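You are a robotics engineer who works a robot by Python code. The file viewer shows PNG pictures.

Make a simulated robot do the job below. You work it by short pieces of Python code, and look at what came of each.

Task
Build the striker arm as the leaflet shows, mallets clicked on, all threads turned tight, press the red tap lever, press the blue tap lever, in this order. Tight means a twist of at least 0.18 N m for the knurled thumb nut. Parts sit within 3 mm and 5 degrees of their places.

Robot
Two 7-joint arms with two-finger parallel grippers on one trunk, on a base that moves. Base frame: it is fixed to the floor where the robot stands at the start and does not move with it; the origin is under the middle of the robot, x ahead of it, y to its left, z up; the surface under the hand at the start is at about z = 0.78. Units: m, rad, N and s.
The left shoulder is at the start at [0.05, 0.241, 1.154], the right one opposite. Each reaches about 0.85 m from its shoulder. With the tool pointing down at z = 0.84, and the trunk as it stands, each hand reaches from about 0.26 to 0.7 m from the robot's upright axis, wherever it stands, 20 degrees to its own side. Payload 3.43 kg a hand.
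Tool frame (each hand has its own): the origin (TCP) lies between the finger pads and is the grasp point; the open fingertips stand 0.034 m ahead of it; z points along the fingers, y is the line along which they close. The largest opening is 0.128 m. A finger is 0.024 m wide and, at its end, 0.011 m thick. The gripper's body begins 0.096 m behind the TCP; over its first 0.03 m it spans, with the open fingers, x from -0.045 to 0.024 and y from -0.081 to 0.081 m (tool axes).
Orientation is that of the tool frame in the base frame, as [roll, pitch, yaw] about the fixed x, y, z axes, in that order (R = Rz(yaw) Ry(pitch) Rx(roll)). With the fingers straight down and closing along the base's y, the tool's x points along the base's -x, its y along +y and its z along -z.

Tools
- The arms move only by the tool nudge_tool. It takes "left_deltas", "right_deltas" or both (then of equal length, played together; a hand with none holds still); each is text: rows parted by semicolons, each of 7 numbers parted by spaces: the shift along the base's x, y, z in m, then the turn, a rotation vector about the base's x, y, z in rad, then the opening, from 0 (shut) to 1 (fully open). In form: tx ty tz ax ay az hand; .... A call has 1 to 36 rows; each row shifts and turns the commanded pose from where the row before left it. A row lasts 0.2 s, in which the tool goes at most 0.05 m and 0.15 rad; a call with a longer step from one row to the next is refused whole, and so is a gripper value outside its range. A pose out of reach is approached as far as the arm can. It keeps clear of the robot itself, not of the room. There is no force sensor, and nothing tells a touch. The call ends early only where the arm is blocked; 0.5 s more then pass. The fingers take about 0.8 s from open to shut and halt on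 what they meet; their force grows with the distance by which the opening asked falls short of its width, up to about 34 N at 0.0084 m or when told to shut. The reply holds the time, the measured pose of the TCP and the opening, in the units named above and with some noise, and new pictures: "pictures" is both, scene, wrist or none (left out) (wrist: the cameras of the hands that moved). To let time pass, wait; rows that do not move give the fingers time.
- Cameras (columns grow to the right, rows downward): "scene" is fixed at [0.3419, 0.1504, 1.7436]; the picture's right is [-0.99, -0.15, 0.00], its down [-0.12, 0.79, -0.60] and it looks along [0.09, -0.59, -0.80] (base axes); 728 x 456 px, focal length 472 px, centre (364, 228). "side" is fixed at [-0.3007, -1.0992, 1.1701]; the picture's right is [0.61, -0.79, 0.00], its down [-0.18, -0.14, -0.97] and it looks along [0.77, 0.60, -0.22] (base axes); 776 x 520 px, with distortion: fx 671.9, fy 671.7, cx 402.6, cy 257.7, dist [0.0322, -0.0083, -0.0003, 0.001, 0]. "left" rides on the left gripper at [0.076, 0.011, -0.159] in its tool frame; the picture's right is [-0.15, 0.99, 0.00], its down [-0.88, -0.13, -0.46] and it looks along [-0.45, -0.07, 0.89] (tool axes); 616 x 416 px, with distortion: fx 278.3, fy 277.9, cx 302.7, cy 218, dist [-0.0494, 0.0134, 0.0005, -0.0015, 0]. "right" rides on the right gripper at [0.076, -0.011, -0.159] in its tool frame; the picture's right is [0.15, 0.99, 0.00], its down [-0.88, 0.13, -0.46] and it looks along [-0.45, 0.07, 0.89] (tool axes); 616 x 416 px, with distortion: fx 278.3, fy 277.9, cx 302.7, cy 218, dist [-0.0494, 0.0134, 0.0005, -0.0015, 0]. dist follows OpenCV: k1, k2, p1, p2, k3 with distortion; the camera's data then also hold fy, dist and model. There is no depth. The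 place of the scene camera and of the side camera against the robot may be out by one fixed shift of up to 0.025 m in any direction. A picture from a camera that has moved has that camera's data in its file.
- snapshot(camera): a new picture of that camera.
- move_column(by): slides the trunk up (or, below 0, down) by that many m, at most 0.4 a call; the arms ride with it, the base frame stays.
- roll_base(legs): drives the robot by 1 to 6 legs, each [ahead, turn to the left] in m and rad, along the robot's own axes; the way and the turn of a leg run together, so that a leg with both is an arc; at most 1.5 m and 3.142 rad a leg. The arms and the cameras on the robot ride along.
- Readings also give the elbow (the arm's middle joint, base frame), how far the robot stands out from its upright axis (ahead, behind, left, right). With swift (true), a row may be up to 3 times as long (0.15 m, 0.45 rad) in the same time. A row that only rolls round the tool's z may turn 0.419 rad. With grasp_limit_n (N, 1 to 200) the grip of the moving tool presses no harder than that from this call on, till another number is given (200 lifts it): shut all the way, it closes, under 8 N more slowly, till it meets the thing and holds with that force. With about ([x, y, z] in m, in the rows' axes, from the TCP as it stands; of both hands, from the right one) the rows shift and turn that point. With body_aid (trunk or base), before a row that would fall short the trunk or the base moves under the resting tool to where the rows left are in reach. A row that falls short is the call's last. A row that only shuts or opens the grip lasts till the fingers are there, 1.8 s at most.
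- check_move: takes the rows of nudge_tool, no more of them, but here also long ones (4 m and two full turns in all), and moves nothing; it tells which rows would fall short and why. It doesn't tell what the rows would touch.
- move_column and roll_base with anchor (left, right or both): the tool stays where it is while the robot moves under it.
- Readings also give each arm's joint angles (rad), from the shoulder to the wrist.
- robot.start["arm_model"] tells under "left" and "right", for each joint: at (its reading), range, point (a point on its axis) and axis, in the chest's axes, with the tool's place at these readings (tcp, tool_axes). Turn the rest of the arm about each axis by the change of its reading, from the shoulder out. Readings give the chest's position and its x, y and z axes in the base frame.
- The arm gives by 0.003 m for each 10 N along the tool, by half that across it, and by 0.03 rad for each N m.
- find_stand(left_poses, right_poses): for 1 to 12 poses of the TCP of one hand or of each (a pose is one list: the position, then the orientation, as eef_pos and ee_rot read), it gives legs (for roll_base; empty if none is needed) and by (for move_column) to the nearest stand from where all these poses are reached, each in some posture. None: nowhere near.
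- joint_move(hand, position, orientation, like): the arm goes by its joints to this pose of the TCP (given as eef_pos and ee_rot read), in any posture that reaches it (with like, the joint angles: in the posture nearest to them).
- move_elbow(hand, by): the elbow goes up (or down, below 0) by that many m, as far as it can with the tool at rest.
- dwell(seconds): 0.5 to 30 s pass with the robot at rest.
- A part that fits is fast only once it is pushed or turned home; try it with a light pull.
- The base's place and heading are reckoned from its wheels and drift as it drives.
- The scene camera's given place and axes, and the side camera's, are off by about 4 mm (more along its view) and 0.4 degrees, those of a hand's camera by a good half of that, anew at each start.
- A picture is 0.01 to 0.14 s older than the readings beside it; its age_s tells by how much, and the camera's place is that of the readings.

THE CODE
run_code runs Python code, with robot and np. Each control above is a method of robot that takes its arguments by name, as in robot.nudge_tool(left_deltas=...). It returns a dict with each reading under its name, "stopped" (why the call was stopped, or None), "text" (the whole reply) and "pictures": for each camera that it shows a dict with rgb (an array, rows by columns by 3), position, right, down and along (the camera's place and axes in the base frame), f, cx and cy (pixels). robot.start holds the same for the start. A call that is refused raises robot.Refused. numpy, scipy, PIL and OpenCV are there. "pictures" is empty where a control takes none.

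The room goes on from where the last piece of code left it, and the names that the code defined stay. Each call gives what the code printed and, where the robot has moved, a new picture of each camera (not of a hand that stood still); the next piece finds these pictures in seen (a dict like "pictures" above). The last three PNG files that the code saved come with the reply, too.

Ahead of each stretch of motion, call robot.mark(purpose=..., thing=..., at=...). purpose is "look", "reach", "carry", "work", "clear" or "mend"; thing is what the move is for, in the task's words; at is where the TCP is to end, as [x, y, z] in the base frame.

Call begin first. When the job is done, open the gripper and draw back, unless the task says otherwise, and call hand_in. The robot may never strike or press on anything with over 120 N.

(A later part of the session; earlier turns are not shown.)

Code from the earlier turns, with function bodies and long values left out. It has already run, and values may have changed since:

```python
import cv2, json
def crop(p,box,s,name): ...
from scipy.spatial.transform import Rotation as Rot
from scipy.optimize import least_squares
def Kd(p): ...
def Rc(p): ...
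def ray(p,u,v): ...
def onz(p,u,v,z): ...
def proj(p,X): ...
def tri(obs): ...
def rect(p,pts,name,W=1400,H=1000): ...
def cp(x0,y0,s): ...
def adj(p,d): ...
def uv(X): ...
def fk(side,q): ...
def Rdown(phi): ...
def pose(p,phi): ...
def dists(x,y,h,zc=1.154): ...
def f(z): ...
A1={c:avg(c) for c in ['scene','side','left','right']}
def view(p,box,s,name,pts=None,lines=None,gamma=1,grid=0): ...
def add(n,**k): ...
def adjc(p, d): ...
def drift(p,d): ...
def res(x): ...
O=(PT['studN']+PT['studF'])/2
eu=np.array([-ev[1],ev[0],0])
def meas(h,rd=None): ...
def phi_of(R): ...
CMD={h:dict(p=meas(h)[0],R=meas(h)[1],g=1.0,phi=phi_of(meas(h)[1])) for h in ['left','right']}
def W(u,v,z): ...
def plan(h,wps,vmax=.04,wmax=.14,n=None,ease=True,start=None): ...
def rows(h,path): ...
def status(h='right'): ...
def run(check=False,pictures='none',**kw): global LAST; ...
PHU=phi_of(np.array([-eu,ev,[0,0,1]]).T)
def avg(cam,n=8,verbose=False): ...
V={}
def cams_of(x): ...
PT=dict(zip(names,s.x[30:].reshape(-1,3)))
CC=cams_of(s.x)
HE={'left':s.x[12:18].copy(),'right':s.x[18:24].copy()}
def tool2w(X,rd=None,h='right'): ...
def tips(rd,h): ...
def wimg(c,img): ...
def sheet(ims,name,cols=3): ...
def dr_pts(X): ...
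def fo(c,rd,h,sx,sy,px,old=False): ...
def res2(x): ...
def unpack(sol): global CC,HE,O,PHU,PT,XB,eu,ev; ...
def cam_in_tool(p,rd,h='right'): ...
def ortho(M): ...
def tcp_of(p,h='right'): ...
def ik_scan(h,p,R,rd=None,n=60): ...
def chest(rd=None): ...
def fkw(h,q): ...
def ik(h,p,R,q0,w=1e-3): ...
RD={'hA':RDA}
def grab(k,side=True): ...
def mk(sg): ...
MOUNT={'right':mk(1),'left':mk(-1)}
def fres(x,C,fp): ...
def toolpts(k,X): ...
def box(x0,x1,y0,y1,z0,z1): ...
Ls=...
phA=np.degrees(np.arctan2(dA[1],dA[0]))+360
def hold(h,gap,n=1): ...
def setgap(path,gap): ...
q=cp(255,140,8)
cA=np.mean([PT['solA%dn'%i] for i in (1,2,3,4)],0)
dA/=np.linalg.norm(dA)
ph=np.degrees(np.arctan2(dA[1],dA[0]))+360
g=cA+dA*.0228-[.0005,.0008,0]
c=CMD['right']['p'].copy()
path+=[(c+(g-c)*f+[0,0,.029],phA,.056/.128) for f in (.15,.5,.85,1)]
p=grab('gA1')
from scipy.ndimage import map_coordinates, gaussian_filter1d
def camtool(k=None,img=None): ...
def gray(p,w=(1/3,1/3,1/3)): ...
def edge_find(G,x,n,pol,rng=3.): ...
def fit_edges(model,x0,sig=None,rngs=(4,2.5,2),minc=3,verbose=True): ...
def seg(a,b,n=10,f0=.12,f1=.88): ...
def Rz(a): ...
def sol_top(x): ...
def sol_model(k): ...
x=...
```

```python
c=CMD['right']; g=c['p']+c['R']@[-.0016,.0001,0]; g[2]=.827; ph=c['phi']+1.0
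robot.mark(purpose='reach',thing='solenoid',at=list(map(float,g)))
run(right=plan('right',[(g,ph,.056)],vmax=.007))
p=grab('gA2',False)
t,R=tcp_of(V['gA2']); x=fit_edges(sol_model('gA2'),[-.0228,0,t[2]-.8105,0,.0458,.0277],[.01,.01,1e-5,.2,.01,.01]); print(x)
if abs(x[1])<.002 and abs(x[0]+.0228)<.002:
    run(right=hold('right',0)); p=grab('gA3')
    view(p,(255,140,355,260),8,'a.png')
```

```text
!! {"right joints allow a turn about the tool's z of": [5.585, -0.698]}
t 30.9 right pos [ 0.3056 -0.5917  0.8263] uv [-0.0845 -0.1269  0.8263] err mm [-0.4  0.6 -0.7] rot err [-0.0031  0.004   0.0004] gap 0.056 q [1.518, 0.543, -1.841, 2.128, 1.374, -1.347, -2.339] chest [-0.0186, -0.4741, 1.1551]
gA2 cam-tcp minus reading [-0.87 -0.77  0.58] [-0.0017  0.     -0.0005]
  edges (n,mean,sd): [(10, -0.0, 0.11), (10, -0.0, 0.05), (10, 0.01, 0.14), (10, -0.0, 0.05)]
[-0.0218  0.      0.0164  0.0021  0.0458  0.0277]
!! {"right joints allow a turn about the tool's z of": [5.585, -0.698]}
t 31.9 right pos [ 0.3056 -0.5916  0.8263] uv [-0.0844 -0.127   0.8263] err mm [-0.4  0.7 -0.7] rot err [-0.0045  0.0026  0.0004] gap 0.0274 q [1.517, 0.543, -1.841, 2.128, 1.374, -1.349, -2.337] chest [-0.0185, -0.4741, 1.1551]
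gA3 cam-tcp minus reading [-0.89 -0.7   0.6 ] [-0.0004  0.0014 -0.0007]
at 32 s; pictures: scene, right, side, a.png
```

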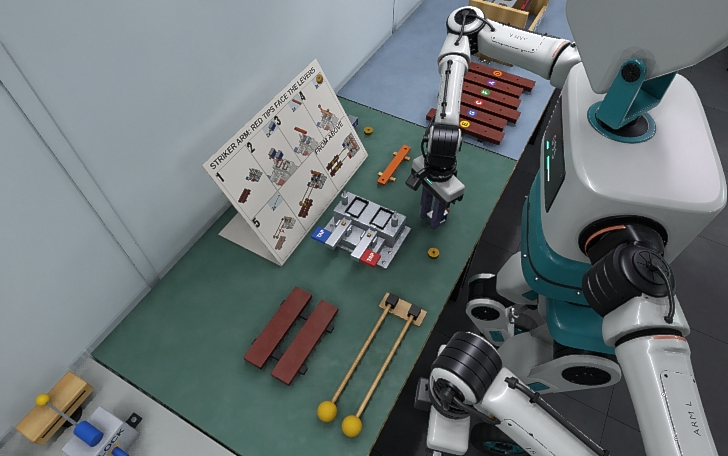

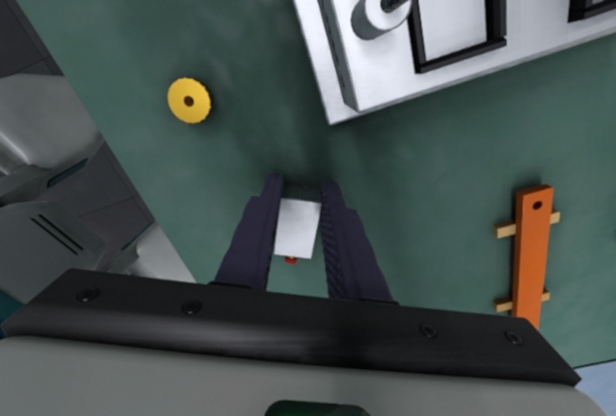

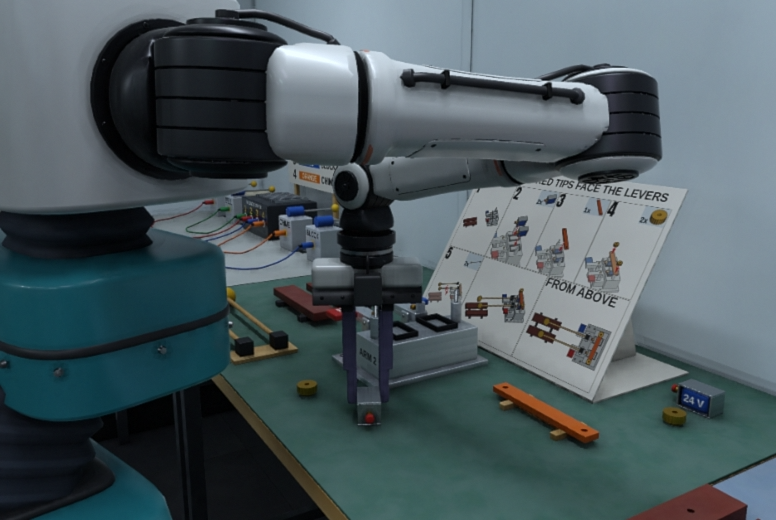

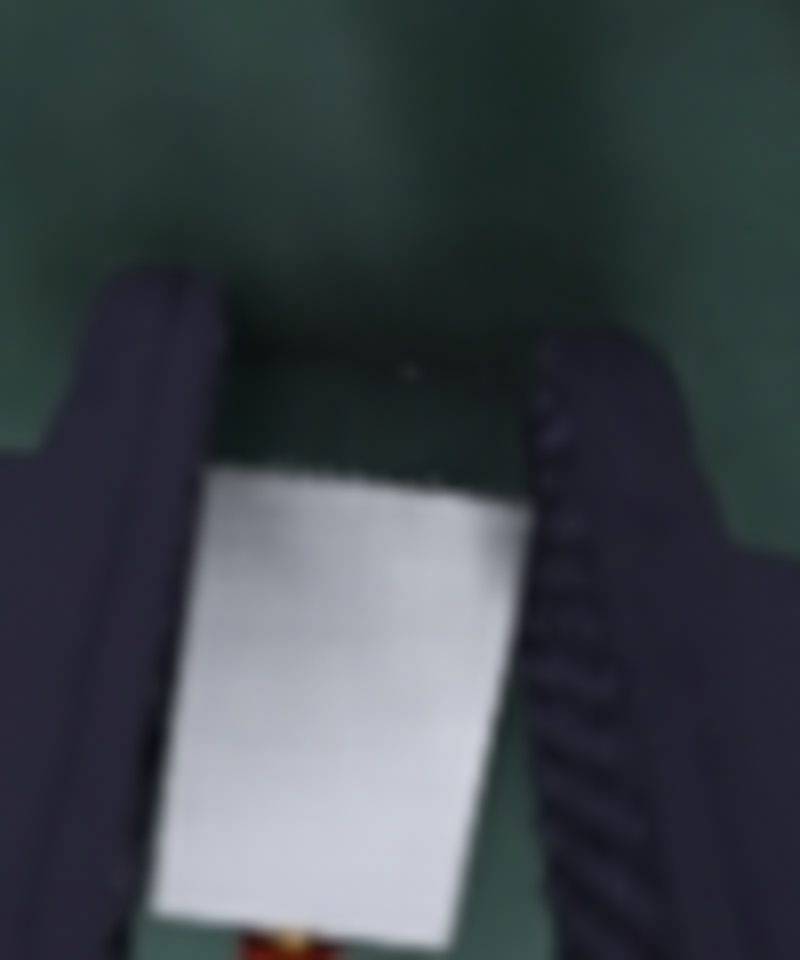

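```python
xs0=fit_edges(sol_model('gA3'),x,[.01,.01,1e-5,.2,.01,.01]); print(xs0)
c=CMD['right']; tgt=W(-.0218,-.034,.945)
robot.mark(purpose='carry',thing='solenoid',at=list(map(float,W(-.0218,-.034,.885))))
path=plan('right',[(c['p']+[0,0,.06],c['phi']-8,0),(c['p']+[.02,0,.125],c['phi']-55,0),(W(-.025,-.04,.957),PHU+22,0),(tgt,PHU,0)],vmax=.025)
print(len(path)); run(right=path)
p=grab('pA0')
xs=fit_edges(sol_model('pA0'),xs0,[.01,.01,1e-5,.2,.01,.01]); print(xs)
view(p,(200,100,420,300),6,'a.png',np.array(list(PT.values())))
view(wimg(CC['side0'],V['pA0_side']),(340,230,490,360),8,'b.png',gamma=.7)
```

```text
edges (n,mean,sd): [(10, -0.01, 0.17), (10, -0.02, 0.14), (10, 0.01, 0.15), (10, -0.0, 0.17)]
[-0.0219  0.      0.0164  0.0057  0.0457  0.0277]
23
!! {"right joints allow a turn about the tool's z of": [3.316, -2.967]}
t 37.0 right pos [ 0.4155 -0.5658  0.945 ] uv [-0.0209 -0.0336  0.945 ] err mm [0.7 0.7 0. ] rot err [-0.0002 -0.0006  0.0032] gap 0.0274 q [1.773, 0.396, -1.74, 1.717, 1.744, -1.457, 0.017] chest [-0.0183, -0.4744, 1.1569]
pA0 cam-tcp minus reading [-1.03 -0.57 -0.38] [ 0.0002 -0.0004 -0.0008]
  edges (n,mean,sd): [(10, -0.01, 0.21), (9, -0.02, 0.63), (9, -0.09, 0.4), (10, 0.14, 0.42)]
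[-0.0219 -0.0001  0.0164  0.0084  0.0456  0.0277]
at 37 s; pictures: scene, right, side, a.png, b.png
```

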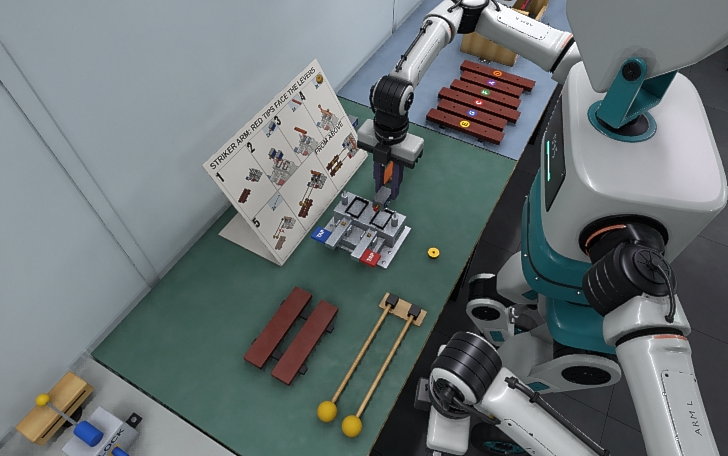

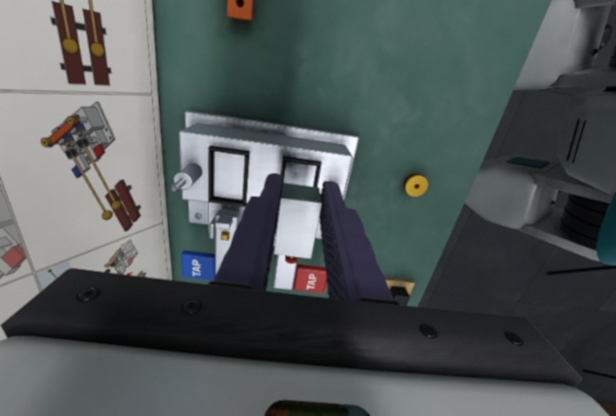

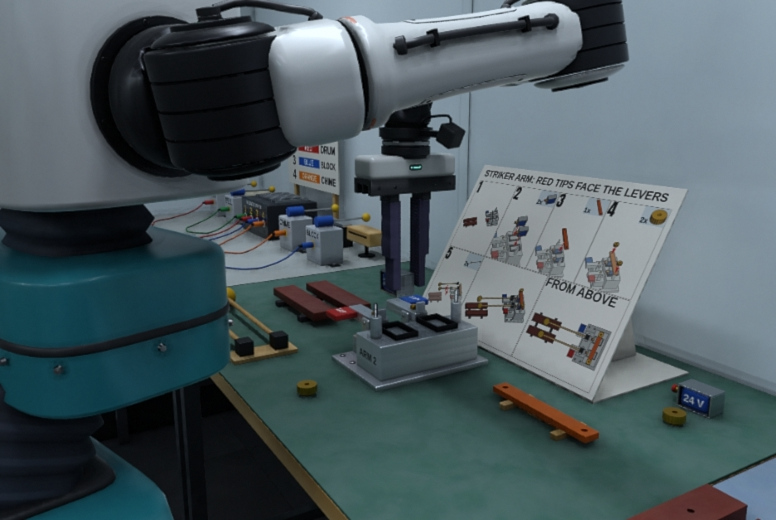

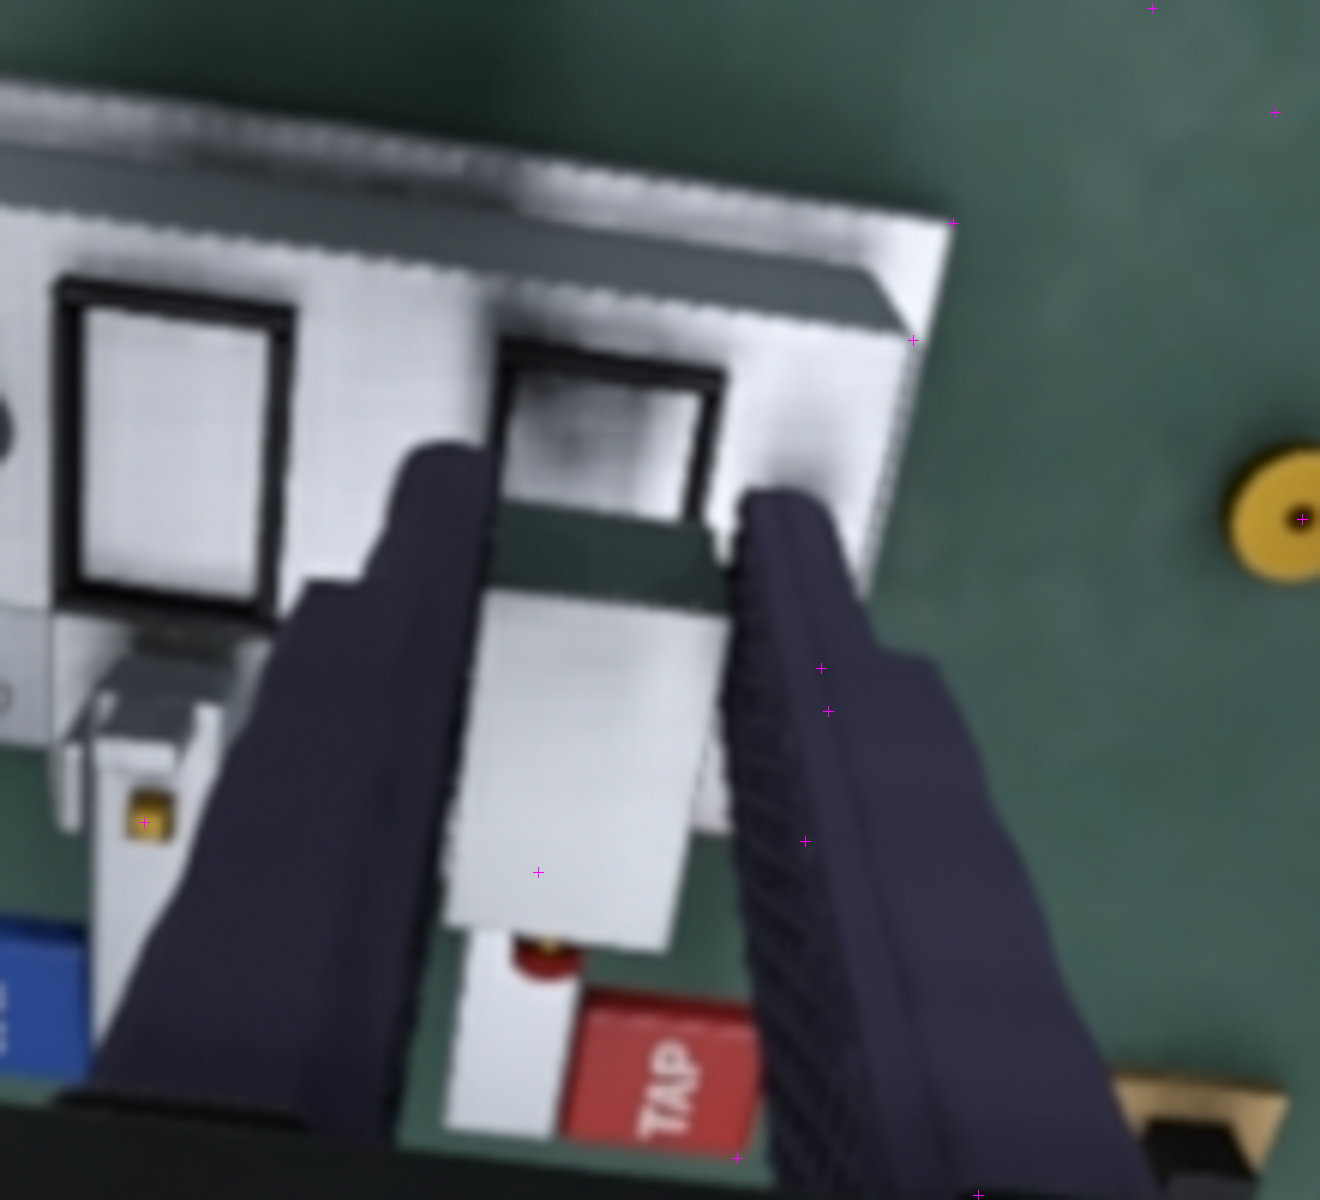

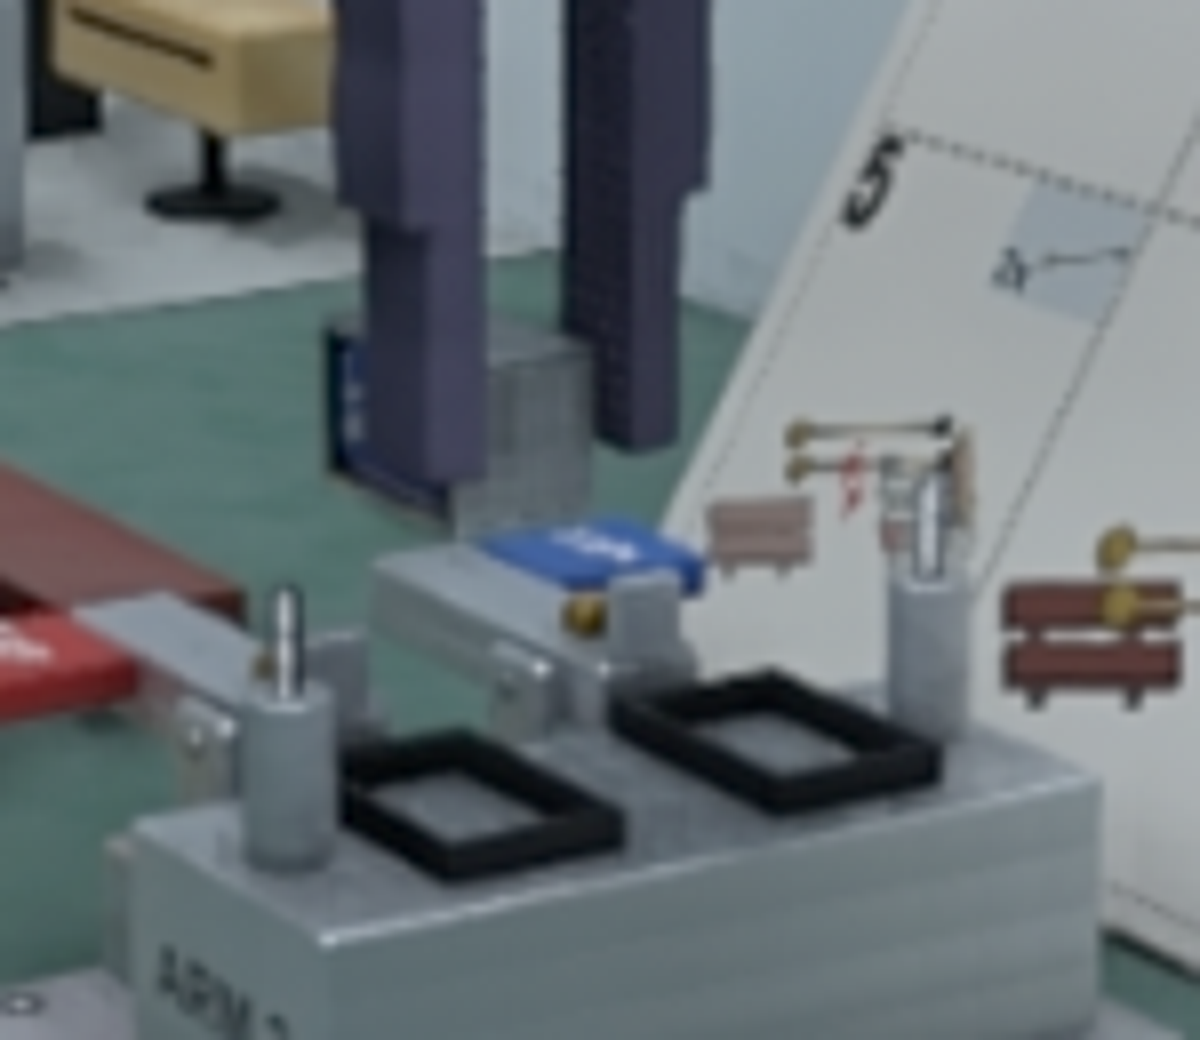

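```python
def hullmask(cam,boxes,dil=3):
    m=np.zeros(cam['rgb'].shape[:2],np.uint8)
    for b in boxes:
        px=proj(cam,np.concatenate(b)); cv2.fillConvexPoly(m,cv2.convexHull(np.round(px).astype(np.int32)),1)
    return cv2.dilate(m,np.ones((2*dil+1,2*dil+1),np.uint8))>0
def handmask(k,extra=[]):
    cam=camtool(k); gp=RD[k]['right_finger_gap']/2
    B=[]
    for s_ in(1,-1): B+=[box(-.012,.012,s_*gp,s_*(gp+.0115),-.07,.034),box(-.012,.012,s_*gp,s_*(gp+.0175),-.09,-.008)]
    m=hullmask(cam,B+extra)
    yy,xx=np.mgrid[:m.shape[0],:m.shape[1]]
    return m|(yy>262+(xx-60)*.115)
def cut(cam,mask,pts):
    px=np.round(proj(cam,pts)).astype(int); ok=(px[:,0]>2)&(px[:,0]<mask.shape[1]-3)&(px[:,1]>2)&(px[:,1]<mask.shape[0]-3)
    ok[ok]=~mask[px[ok,1],px[ok,0]]; return ok
DN=['Lo','Wo','Li','Wi','h','vp','ub','vb','upl','vpl','zpl','bias']
DIM=dict(Lo=.0275,Wo=.0185,Li=.0245,Wi=.0155,h=.006,vp=.034,ub=-.035,vb=.081,upl=-.046,vpl=.094,zpl=-.051,bias=0.)
def asm_edges(D,cpos,skip=()):
    """edges in the assembly frame (u,v,z from block top): (name, pts, outward dir toward the BRIGHT side)"""
    E=[]
    for sv,nm in((-1,'N'),(1,'F')):
        if nm in skip: continue
        cv_=sv*D['vp']
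        for ax,sg in((0,-1),(0,1),(1,-1),(1,1)):
            n=np.zeros(3); n[ax]=sg; t=np.zeros(3); t[1-ax]=1; c=np.array([0,cv_,0.])
            do,di,half=(D['Lo'],D['Li'],D['Wi']) if ax==0 else (D['Wo'],D['Wi'],D['Li'])
            dc=(cpos-c)@n; m=8 if ax==0 else 12
            zo=0 if dc>do else D['h']; zi=0 if dc<di else D['h']
            if not(ax==0 and sg==1): E.append((nm+'o%d%d'%(ax,sg),seg(c+n*do-t*half+[0,0,zo],c+n*do+t*half+[0,0,zo],m,.08,.92),n))
            E.append((nm+'i%d%d'%(ax,sg),seg(c+n*di-t*half+[0,0,zi],c+n*di+t*half+[0,0,zi],m,.17,.83),-n))
    if cpos[0]<D['ub']-.005: E.append(('rear',seg([D['ub'],-D['vb'],0],[D['ub'],D['vb'],0],24,.04,.96),np.array([1.,0,0])))
    if cpos[0]<-.04: E.append(('plrear',seg([D['upl'],-D['vpl'],D['zpl']],[D['upl'],D['vpl'],D['zpl']],24,.04,.96),np.array([1.,0,0])))
    if cpos[1]>-.11: E.append(('plnear',seg([D['upl'],-D['vpl'],D['zpl']],[-.02 if cpos[1]>-.06 else .03,-D['vpl'],D['zpl']],8,.15,.9),np.array([0,1.,0])))
    return E
def asmT(a): # a = x,y,z,yaw(of u axis) -> matrix taking (u,v,z) to world (left-handed u,v)
    u=np.array([np.cos(a[3]),np.sin(a[3]),0]); v=np.array([u[1],-u[0],0]); return np.array([u,v,[0,0,1]]).T,np.array(a[:3])
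def wcam(k,dv=np.zeros(6),he=None):
    p=dict(V[k]); R=Rot.from_rotvec(dv[3:]).as_matrix(); p['position']=np.array(p['position'])+dv[:3]
    for n in['right','down','along']: p[n]=R@np.array(p[n])
    return adjc(p,HE['right'] if he is None else he)
def collect(cam,G,mask,edges,rng,minc=5):
    """edges: (name, world pts, world dir to bright side) -> targets"""
    T=[]
    for nm,pts,bd in edges:
        px=proj(cam,pts); tg=np.gradient(px,axis=0); tg/=np.linalg.norm(tg,axis=1)[:,None]; nn=np.c_[-tg[:,1],tg[:,0]]
        s_=np.sign(((proj(cam,pts+1e-4*bd)-px)*nn).sum(1)); nn*=s_[:,None]
        ok=cut(cam,mask,pts); tgt=px.copy()
        for i in np.where(ok)[0]:
            t,c=edge_find(G,px[i],nn[i],1,rng)
            if t is None or c<minc: ok[i]=False
            else: tgt[i]=px[i]+t*nn[i]
        T.append((tgt,nn,ok))
    return T
def world_edges(a,D,cpos_a,skip=()):
    M,o=asmT(a); return [(nm,pts@M.T+o,bd@M.T) for nm,pts,bd in asm_edges(D,cpos_a,skip)]
def postmask(cam,a):
    M,o=asmT(a); B=[]
    for sv in(-1,1):
        th=np.linspace(0,6.3,12)
        B.append([np.c_[.008*np.cos(th),sv*.068+.008*np.sin(th),0*th+z]@M.T+o for z in(0,.03)])
        B.append([np.c_[.003*np.cos(th),sv*.068+.003*np.sin(th),0*th+z]@M.T+o for z in(.03,.05)])
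    return hullmask(cam,B,2)
ASM=np.r_[O[:2],.8386,np.arctan2(eu[1],eu[0])]
heldS=lambda xs:[box(xs[0]-.023,xs[0]+.023,-.014,.014,xs[2],xs[2]+.03),box(xs[0]-.04,xs[0],-.006,.006,xs[2]+.008,xs[2]+.022)]
MASK={k:handmask(k) for k in['hA','hA2','gA1','gA2']}; MASK['pA0']=handmask('pA0',heldS(xs))
SKIP={}
def joint_fit(keys,rngs=(3,2)):
    global ASM,DIM,DV
    n=len(keys); x=np.r_[ASM,[DIM[d] for d in DN],HE['right'],np.zeros(6*n)]; x0=x.copy(); x0[16:22]=HE0
    sig=np.r_[.01,.01,.001,.05,[.003]*11,.5,[.0007]*3,[.003]*3,np.tile([.0008]*3+[.0012]*3,n)]
    Gs={k:gray(V[k]) for k in keys}
    for rng in rngs:
        def parts(x):
            return x[:4],dict(zip(DN,x[4:16])),{k:wcam(k,x[22+6*i:28+6*i],x[16:22]) for i,k in enumerate(keys)}
        a,D,C=parts(x); M,o=asmT(a); cp_={k:M.T@(C[k]['position']-o) for k in keys}
        T={k:collect(C[k],Gs[k],MASK[k]|postmask(C[k],a),world_edges(a,D,cp_[k],SKIP.get(k,())),rng) for k in keys}
        def rs(x):
            a,D,C=parts(x); out={}
            for k in keys:
                E=world_edges(a,D,cp_[k],SKIP.get(k,())); px=proj(C[k],np.concatenate([e[1] for e in E]))
                t,nn,ok=[np.concatenate(z) for z in zip(*T[k])]
                out[k]=((px-t)*nn).sum(1)[ok]-D['bias']
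            return out
        z=least_squares(lambda x:np.r_[np.concatenate(list(rs(x).values()))/.3,(x-x0)/sig],x,loss='soft_l1',x_scale=sig); x=z.x
    print('asm',x[:4],'dims mm',{d:round(v*1e3,2) for d,v in zip(DN,x[4:16])}); print('HE',x[16:22])
    for i,(k,r_) in enumerate(rs(x).items()): print(k,len(r_),round(r_.std(),2),x[22+6*i:28+6*i])
    return x,parts(x)
HE0=HE['right'].copy()
xj,(a,D,C)=joint_fit(['hA','hA2','gA1','gA2','pA0'])
M,o=asmT(a)
view(C['pA0'],(170,100,380,260),6,'a.png',None,[e[1] for e in world_edges(a,D,M.T@(C['pA0']['position']-o))])
view(wimg(CC['side0'],V['pA0_side']),(340,290,490,395),8,'b.png',None,[e[1] for e in world_edges(a,D,M.T@(CC['side0']['position']-o))],gamma=.7)
```

```text
asm [ 0.4539 -0.5581  0.8384  1.2045] dims mm {'Lo': np.float64(27.72), 'Wo': np.float64(18.29), 'Li': np.float64(23.9), 'Wi': np.float64(14.94), 'h': np.float64(8.16), 'vp': np.float64(33.92), 'ub': np.float64(-36.05), 'vb': np.float64(80.96), 'upl': np.float64(-46.38), 'vpl': np.float64(93.59), 'zpl': np.float64(-50.52), 'bias': np.float64(285.66)}
HE [ 0.0015 -0.0008  0.0056 -0.0041  0.0008  0.0001]
hA 29 0.06 [-0.0004  0.0003 -0.0003 -0.      0.0001  0.0001]
hA2 79 0.12 [-0.0003 -0.0002 -0.0003 -0.0002 -0.0002 -0.0002]
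gA1 65 0.26 [ 0.0005 -0.0013 -0.0001 -0.0001  0.0005  0.0008]
gA2 38 0.43 [0.0007 0.0012 0.0003 0.0004 0.0004 0.0002]
pA0 151 0.23 [-0.0003 -0.0001  0.0007 -0.0002  0.0004 -0.0007]
at 37 s; pictures: a.png, b.png
```

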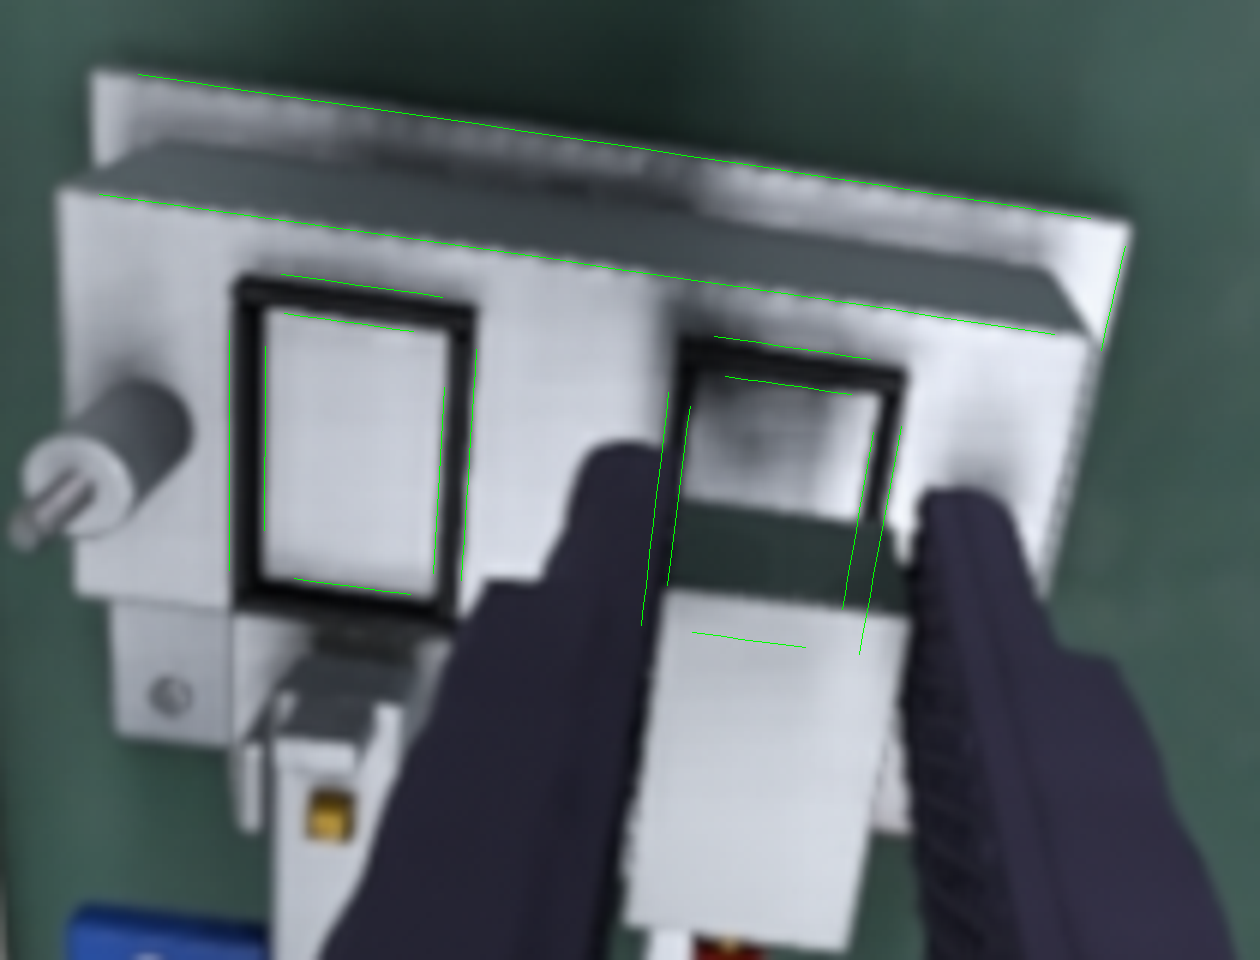

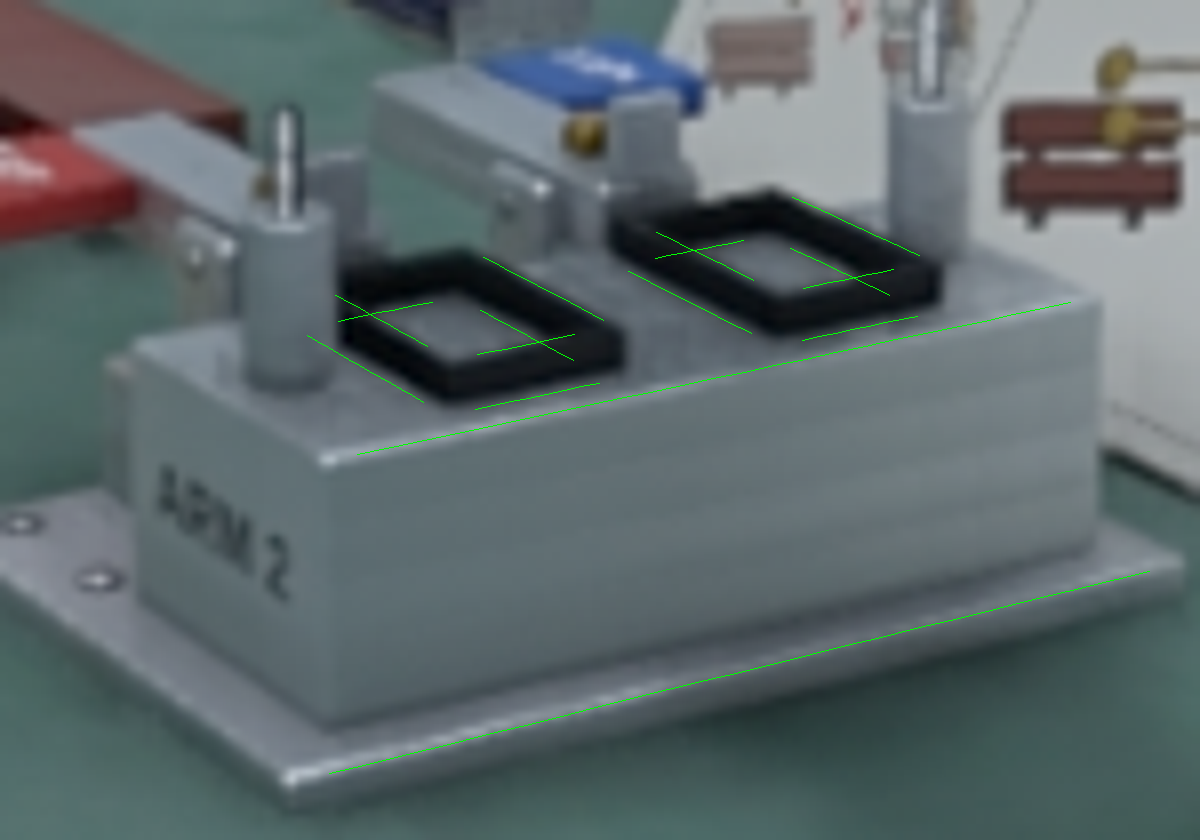

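```python
DN=['Lo','Wo','Li','Wi','h','vp','ub','vb','upl','vpl','zpl','bias']
DIM=D.copy(); DIM['h']=.006; ASM=a.copy(); ASM[2]=.84; DIM['zpl']=-.052
V['S']=wimg(CC['side0'],V['hA_side']); V['S']['rgb']=A1['side']['rgb']; V['S'].pop('rgbf',None); MASK['S']=np.zeros((520,776),bool)
_asm_edges=asm_edges
def asm_edges(D,cpos,skip=()):
    E=_asm_edges(D,cpos,skip)
    if cpos[0]<-.5: # side camera: only the rims, and only what is not hidden behind the near walls
        out=[]
        for nm,pts,bd in E:
            if nm in('rear','plrear','plnear'): continue
            if nm[1]=='i':
                if nm[2:]=='01': pts=seg(pts[0],pts[-1],6,.5,1)
                elif nm[2:]=='11': pts=seg(pts[0],pts[-1],6,.45,1)
                elif nm[2:]=='0-1': pts=seg(pts[0],pts[-1],6,0,.5)
                else: pts=seg(pts[0],pts[-1],6,0,.55)
            out.append((nm,pts,bd))
        return out
    return E
def joint_fit(keys,rngs=(3,2),zsig=.002):
    n=len(keys); x=np.r_[ASM,[DIM[d] for d in DN],HE['right'],np.zeros(6*n)]; x0=x.copy(); x0[16:22]=HE0
    sig=np.r_[.01,.01,zsig,.05,[.003]*11,.5,[.0007]*3,[.003]*3,np.concatenate([[.0008]*3+[.0012]*3 if k!='S' else [.0005]*3+[.0006]*3 for k in keys])]
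    Gs={k:gray(V[k]) for k in keys}
    for rng in rngs:
        def parts(x):
            return x[:4],dict(zip(DN,x[4:16])),{k:wcam(k,x[22+6*i:28+6*i],x[16:22] if k!='S' else np.zeros(6)) for i,k in enumerate(keys)}
        a,D,C=parts(x); M,o=asmT(a); cp_={k:M.T@(C[k]['position']-o) for k in keys}
        T={k:collect(C[k],Gs[k],MASK[k]|postmask(C[k],a),world_edges(a,D,cp_[k],SKIP.get(k,())),rng) for k in keys}
        def rs(x):
            a,D,C=parts(x); out={}
            for k in keys:
                E=world_edges(a,D,cp_[k],SKIP.get(k,())); px=proj(C[k],np.concatenate([e[1] for e in E]))
                t,nn,ok=[np.concatenate(z) for z in zip(*T[k])]
                out[k]=((px-t)*nn).sum(1)[ok]-D['bias']*(1 if k!='S' else .4)
            return out
        z=least_squares(lambda x:np.r_[np.concatenate(list(rs(x).values()))/.3,(x-x0)/sig],x,loss='soft_l1',x_scale=sig); x=z.x
    print('asm',x[:4],'dims mm',{d:round(float(v)*1e3,2) for d,v in zip(DN,x[4:16])}); print('HE',x[16:22])
    for i,(k,r_) in enumerate(rs(x).items()): print(k,len(r_),round(r_.std(),2),x[22+6*i:28+6*i])
    return x,parts(x)
xj,(a,D,C)=joint_fit(['hA','hA2','gA1','gA2','pA0','S'])
M,o=asmT(a)
def w2tool(cam,X): # world -> tool through the corrected camera
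    ct=camtool('hA'); Y=(np.atleast_2d(X)-cam['position'])@Rc(cam).T; return Y@Rc(ct)+ct['position']
print('pocket top centre in tool',w2tool(C['pA0'],o+M@[0,-D['vp'],D['h']]),'u axis',w2tool(C['pA0'],o+M[:,0])-w2tool(C['pA0'],o),'z axis',w2tool(C['pA0'],o+M[:,2])-w2tool(C['pA0'],o))
view(C['S'],(340,290,490,395),8,'b.png',None,[e[1] for e in world_edges(a,D,M.T@(C['S']['position']-o))],gamma=.7)
Ls=[toolpts('pA0',l) for l in box(xs0[0]-.0228,xs0[0]+.0228,-.0138,.0138,xs0[2],xs0[2]+.03)]
view(wimg(C['S'],V['pA0_side']),(370,250,440,310),14,'a.png',None,Ls,gamma=.7)
```

```text
Traceback (most recent call last):
  File "code32", line 40, in <module>
    xj,(a,D,C)=joint_fit(['hA','hA2','gA1','gA2','pA0','S'])
               ~~~~~~~~~^^^^^^^^^^^^^^^^^^^^^^^^^^^^^^^^^^^^
  File "code32", line 36, in joint_fit
    z=least_squares(lambda x:np.r_[np.concatenate(list(rs(x).values()))/.3,(x-x0)/sig],x,loss='soft_l1',x_scale=sig); x=z.x
  File "code32", line 36, in <lambda>
    z=least_squares(lambda x:np.r_[np.concatenate(list(rs(x).values()))/.3,(x-x0)/sig],x,loss='soft_l1',x_scale=sig); x=z.x
                                                       ~~^^^
  File "code32", line 34, in rs
    out[k]=((px-t)*nn).sum(1)[ok]-D['bias']*(1 if k!='S' else .4)
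             ~~^~
ValueError: operands could not be broadcast together with shapes (176,2) (152,2)
at 37 s; pictures: none, as the robot has not moved
```

```python
_asm0=_asm_edges
def _asm_edges(D,cpos,skip=()):
    E=[e for e in _asm0(D,cpos,skip) if e[0]!='rear']
    if cpos[0]<-.06: E.append(('rear',seg([D['ub'],-D['vb'],0],[D['ub'],D['vb'],0],24,.04,.96),np.array([1.,0,0])))
    return E
xj,(a,D,C)=joint_fit(['hA','hA2','gA1','gA2','pA0','S'])
M,o=asmT(a)
def w2tool(cam,X): # world -> tool through the corrected camera
    ct=camtool('hA'); Y=(np.atleast_2d(X)-cam['position'])@Rc(cam).T; return Y@Rc(ct)+ct['position']
print('pocket top centre in tool',w2tool(C['pA0'],o+M@[0,-D['vp'],D['h']]),'u axis',w2tool(C['pA0'],o+M[:,0])-w2tool(C['pA0'],o),'z axis',w2tool(C['pA0'],o+M[:,2])-w2tool(C['pA0'],o))
view(C['S'],(340,290,490,395),8,'b.png',None,[e[1] for e in world_edges(a,D,M.T@(C['S']['position']-o))],gamma=.7)
Ls=[toolpts('pA0',l) for l in box(xs0[0]-.0228,xs0[0]+.0228,-.0138,.0138,xs0[2],xs0[2]+.03)]
view(wimg(C['S'],V['pA0_side']),(370,250,440,310),14,'a.png',None,Ls,gamma=.7)
```

```text
asm [ 0.4543 -0.558   0.8388  1.2022] dims mm {'Lo': 27.72, 'Wo': 18.42, 'Li': 23.88, 'Wi': 14.93, 'h': 7.29, 'vp': 33.96, 'ub': -36.19, 'vb': 80.95, 'upl': -46.41, 'vpl': 93.83, 'zpl': -51.26, 'bias': 247.13}
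HE [ 0.0016 -0.0006  0.0054 -0.0038 -0.0004  0.0018]
hA 29 0.05 [-0.0003  0.0007 -0.0003  0.0001  0.      0.0001]
hA2 79 0.12 [-0.0001  0.0002 -0.0001 -0.0001 -0.0003 -0.0002]
gA1 64 0.3 [ 0.0006 -0.0007  0.0001 -0.0005 -0.0002  0.0005]
gA2 29 0.34 [ 0.0003 -0.0004  0.0001  0.0005  0.0015  0.0002]
pA0 151 0.22 [-0.0002 -0.0001  0.0008 -0.0001  0.0003 -0.0008]
S 100 0.23 [-0.0001  0.0001 -0.0001 -0.0001  0.0001  0.0003]
pocket top centre in tool [[-0.0223 -0.0002  0.0998]] u axis [[-1.     -0.0026  0.0013]] z axis [[-0.0013 -0.0024 -1.    ]]
at 37 s; pictures: b.png, a.png
```

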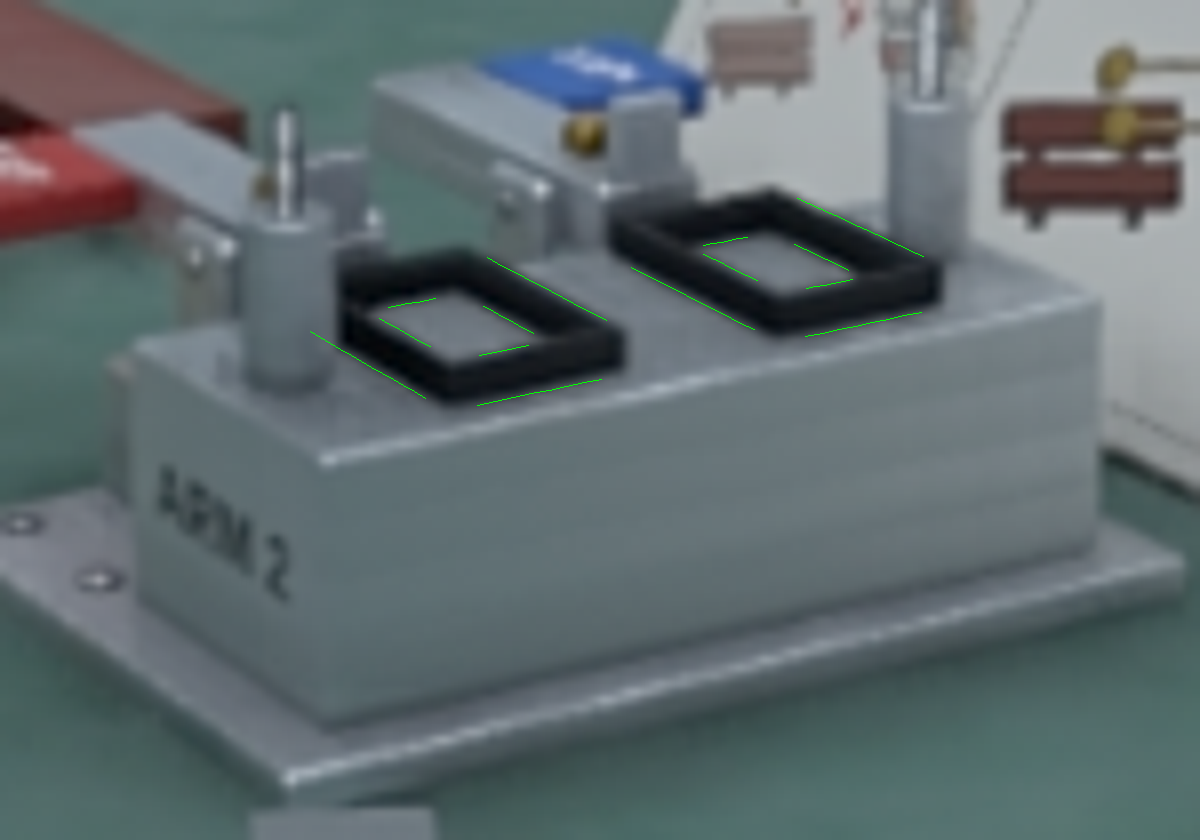

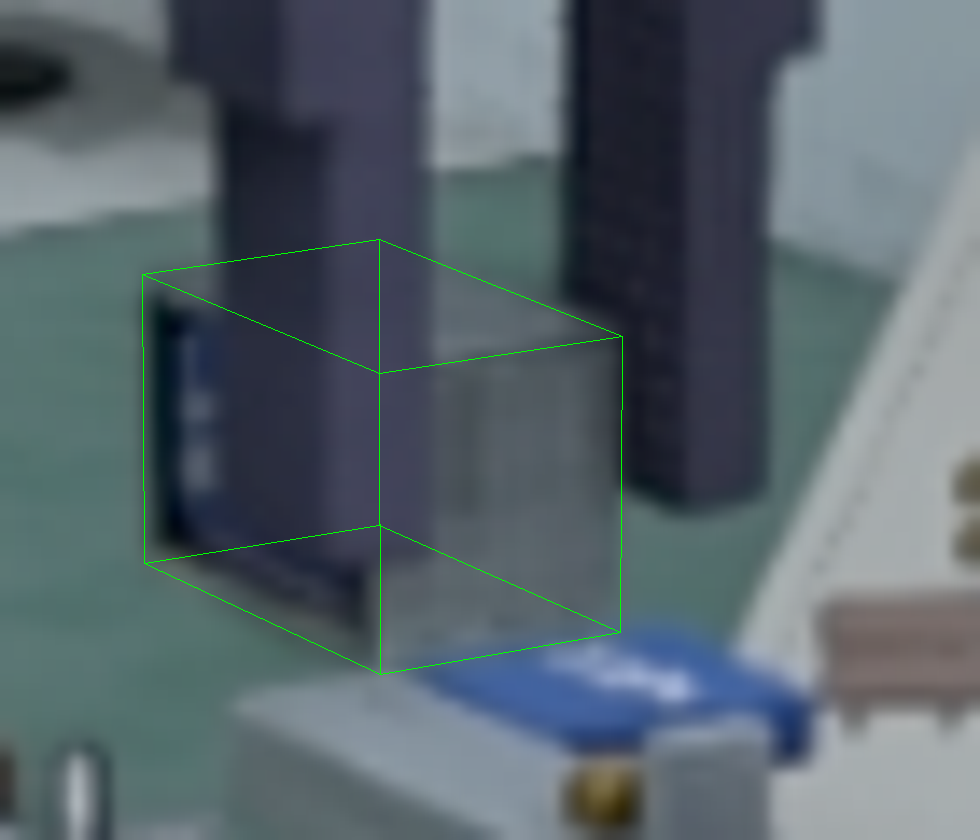

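```python
ASM=a.copy(); DIM=D.copy(); CS=C['S']; HEj=xj[16:22].copy()
O=np.r_[ASM[:2],0]; eu,ev=asmT(ASM)[0][:,0],asmT(ASM)[0][:,1]; PHU=np.degrees(ASM[3])+180
def locate(k,extra=[],skip=(),rngs=(4,2.5,2),more=None):
    """camera corrected against the assembly model"""
    MASK[k]=handmask(k,extra); SKIP[k]=skip; G=gray(V[k]); x=np.zeros(6); sig=np.array([.001,.001,.0008,.0012,.0012,.002]); M,o=asmT(ASM)
    for rng in rngs:
        cam=wcam(k,x,HEj); E=world_edges(ASM,DIM,M.T@(cam['position']-o),skip)
        if more: E=more(cam,E)
        T=collect(cam,G,MASK[k]|postmask(cam,ASM),E,rng); t,nn,ok=[np.concatenate(z) for z in zip(*T)]; X=np.concatenate([e[1] for e in E])
        f=lambda x:((proj(wcam(k,x,HEj),X)-t)*nn).sum(1)[ok]-DIM['bias']
        x=least_squares(lambda x:np.r_[f(x)/.3,x/sig],x,loss='soft_l1',x_scale=sig).x
    print(k,'n',ok.sum(),'sd',round(f(x).std(),2),'corr',x); return wcam(k,x,HEj),E
c=CMD['right']; tgt=c['p']+c['R']@[-.0005,-.0003,0]; tgt[2]=.895
run(right=plan('right',[(tgt,c['phi'],0)],vmax=.009))
grab('pA1'); cam,E=locate('pA1',heldS(xs0)); M,o=asmT(ASM)
xs=fit_edges(sol_model('pA1'),xs0,[.01,.01,1e-5,.2,.01,.01]); print(xs)
print('pocket top centre in tool',w2tool(cam,o+M@[0,-DIM['vp'],DIM['h']]),'u axis',w2tool(cam,o+M[:,0])-w2tool(cam,o))
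view(cam,(160,110,380,270),6,'a.png',None,[e[1] for e in E])
view(wimg(CS,V['pA1_side']),(360,285,440,350),14,'b.png',gamma=.7)
```

```text
!! {"right joints allow a turn about the tool's z of": [2.967, -2.967]}
t 38.9 right pos [ 0.4156 -0.5659  0.895 ] uv [-0.0213 -0.0332  0.895 ] err mm [0.3 0.2 0. ] rot err [-0.0002 -0.0006  0.0032] gap 0.0274 q [1.705, 0.384, -1.805, 1.714, 1.67, -1.372, 0.026] chest [-0.0174, -0.4742, 1.1539]
pA1 cam-tcp minus reading [-0.3   1.77  1.66] [ 0.0005 -0.002  -0.0007]
pA1 n 136 sd 0.28 corr [ 0.0005 -0.0016 -0.0003 -0.0015  0.0006 -0.0006]
  edges (n,mean,sd): [(10, -0.01, 0.26), (10, 0.04, 0.42), (10, -0.09, 0.41), (10, 0.01, 0.18)]
[-0.0218 -0.0003  0.0164  0.0173  0.0456  0.0271]
pocket top centre in tool [[-0.0214  0.0008  0.0506]] u axis [[-1.     -0.003   0.0007]]
at 39 s; pictures: scene, right, side, a.png, b.png
```

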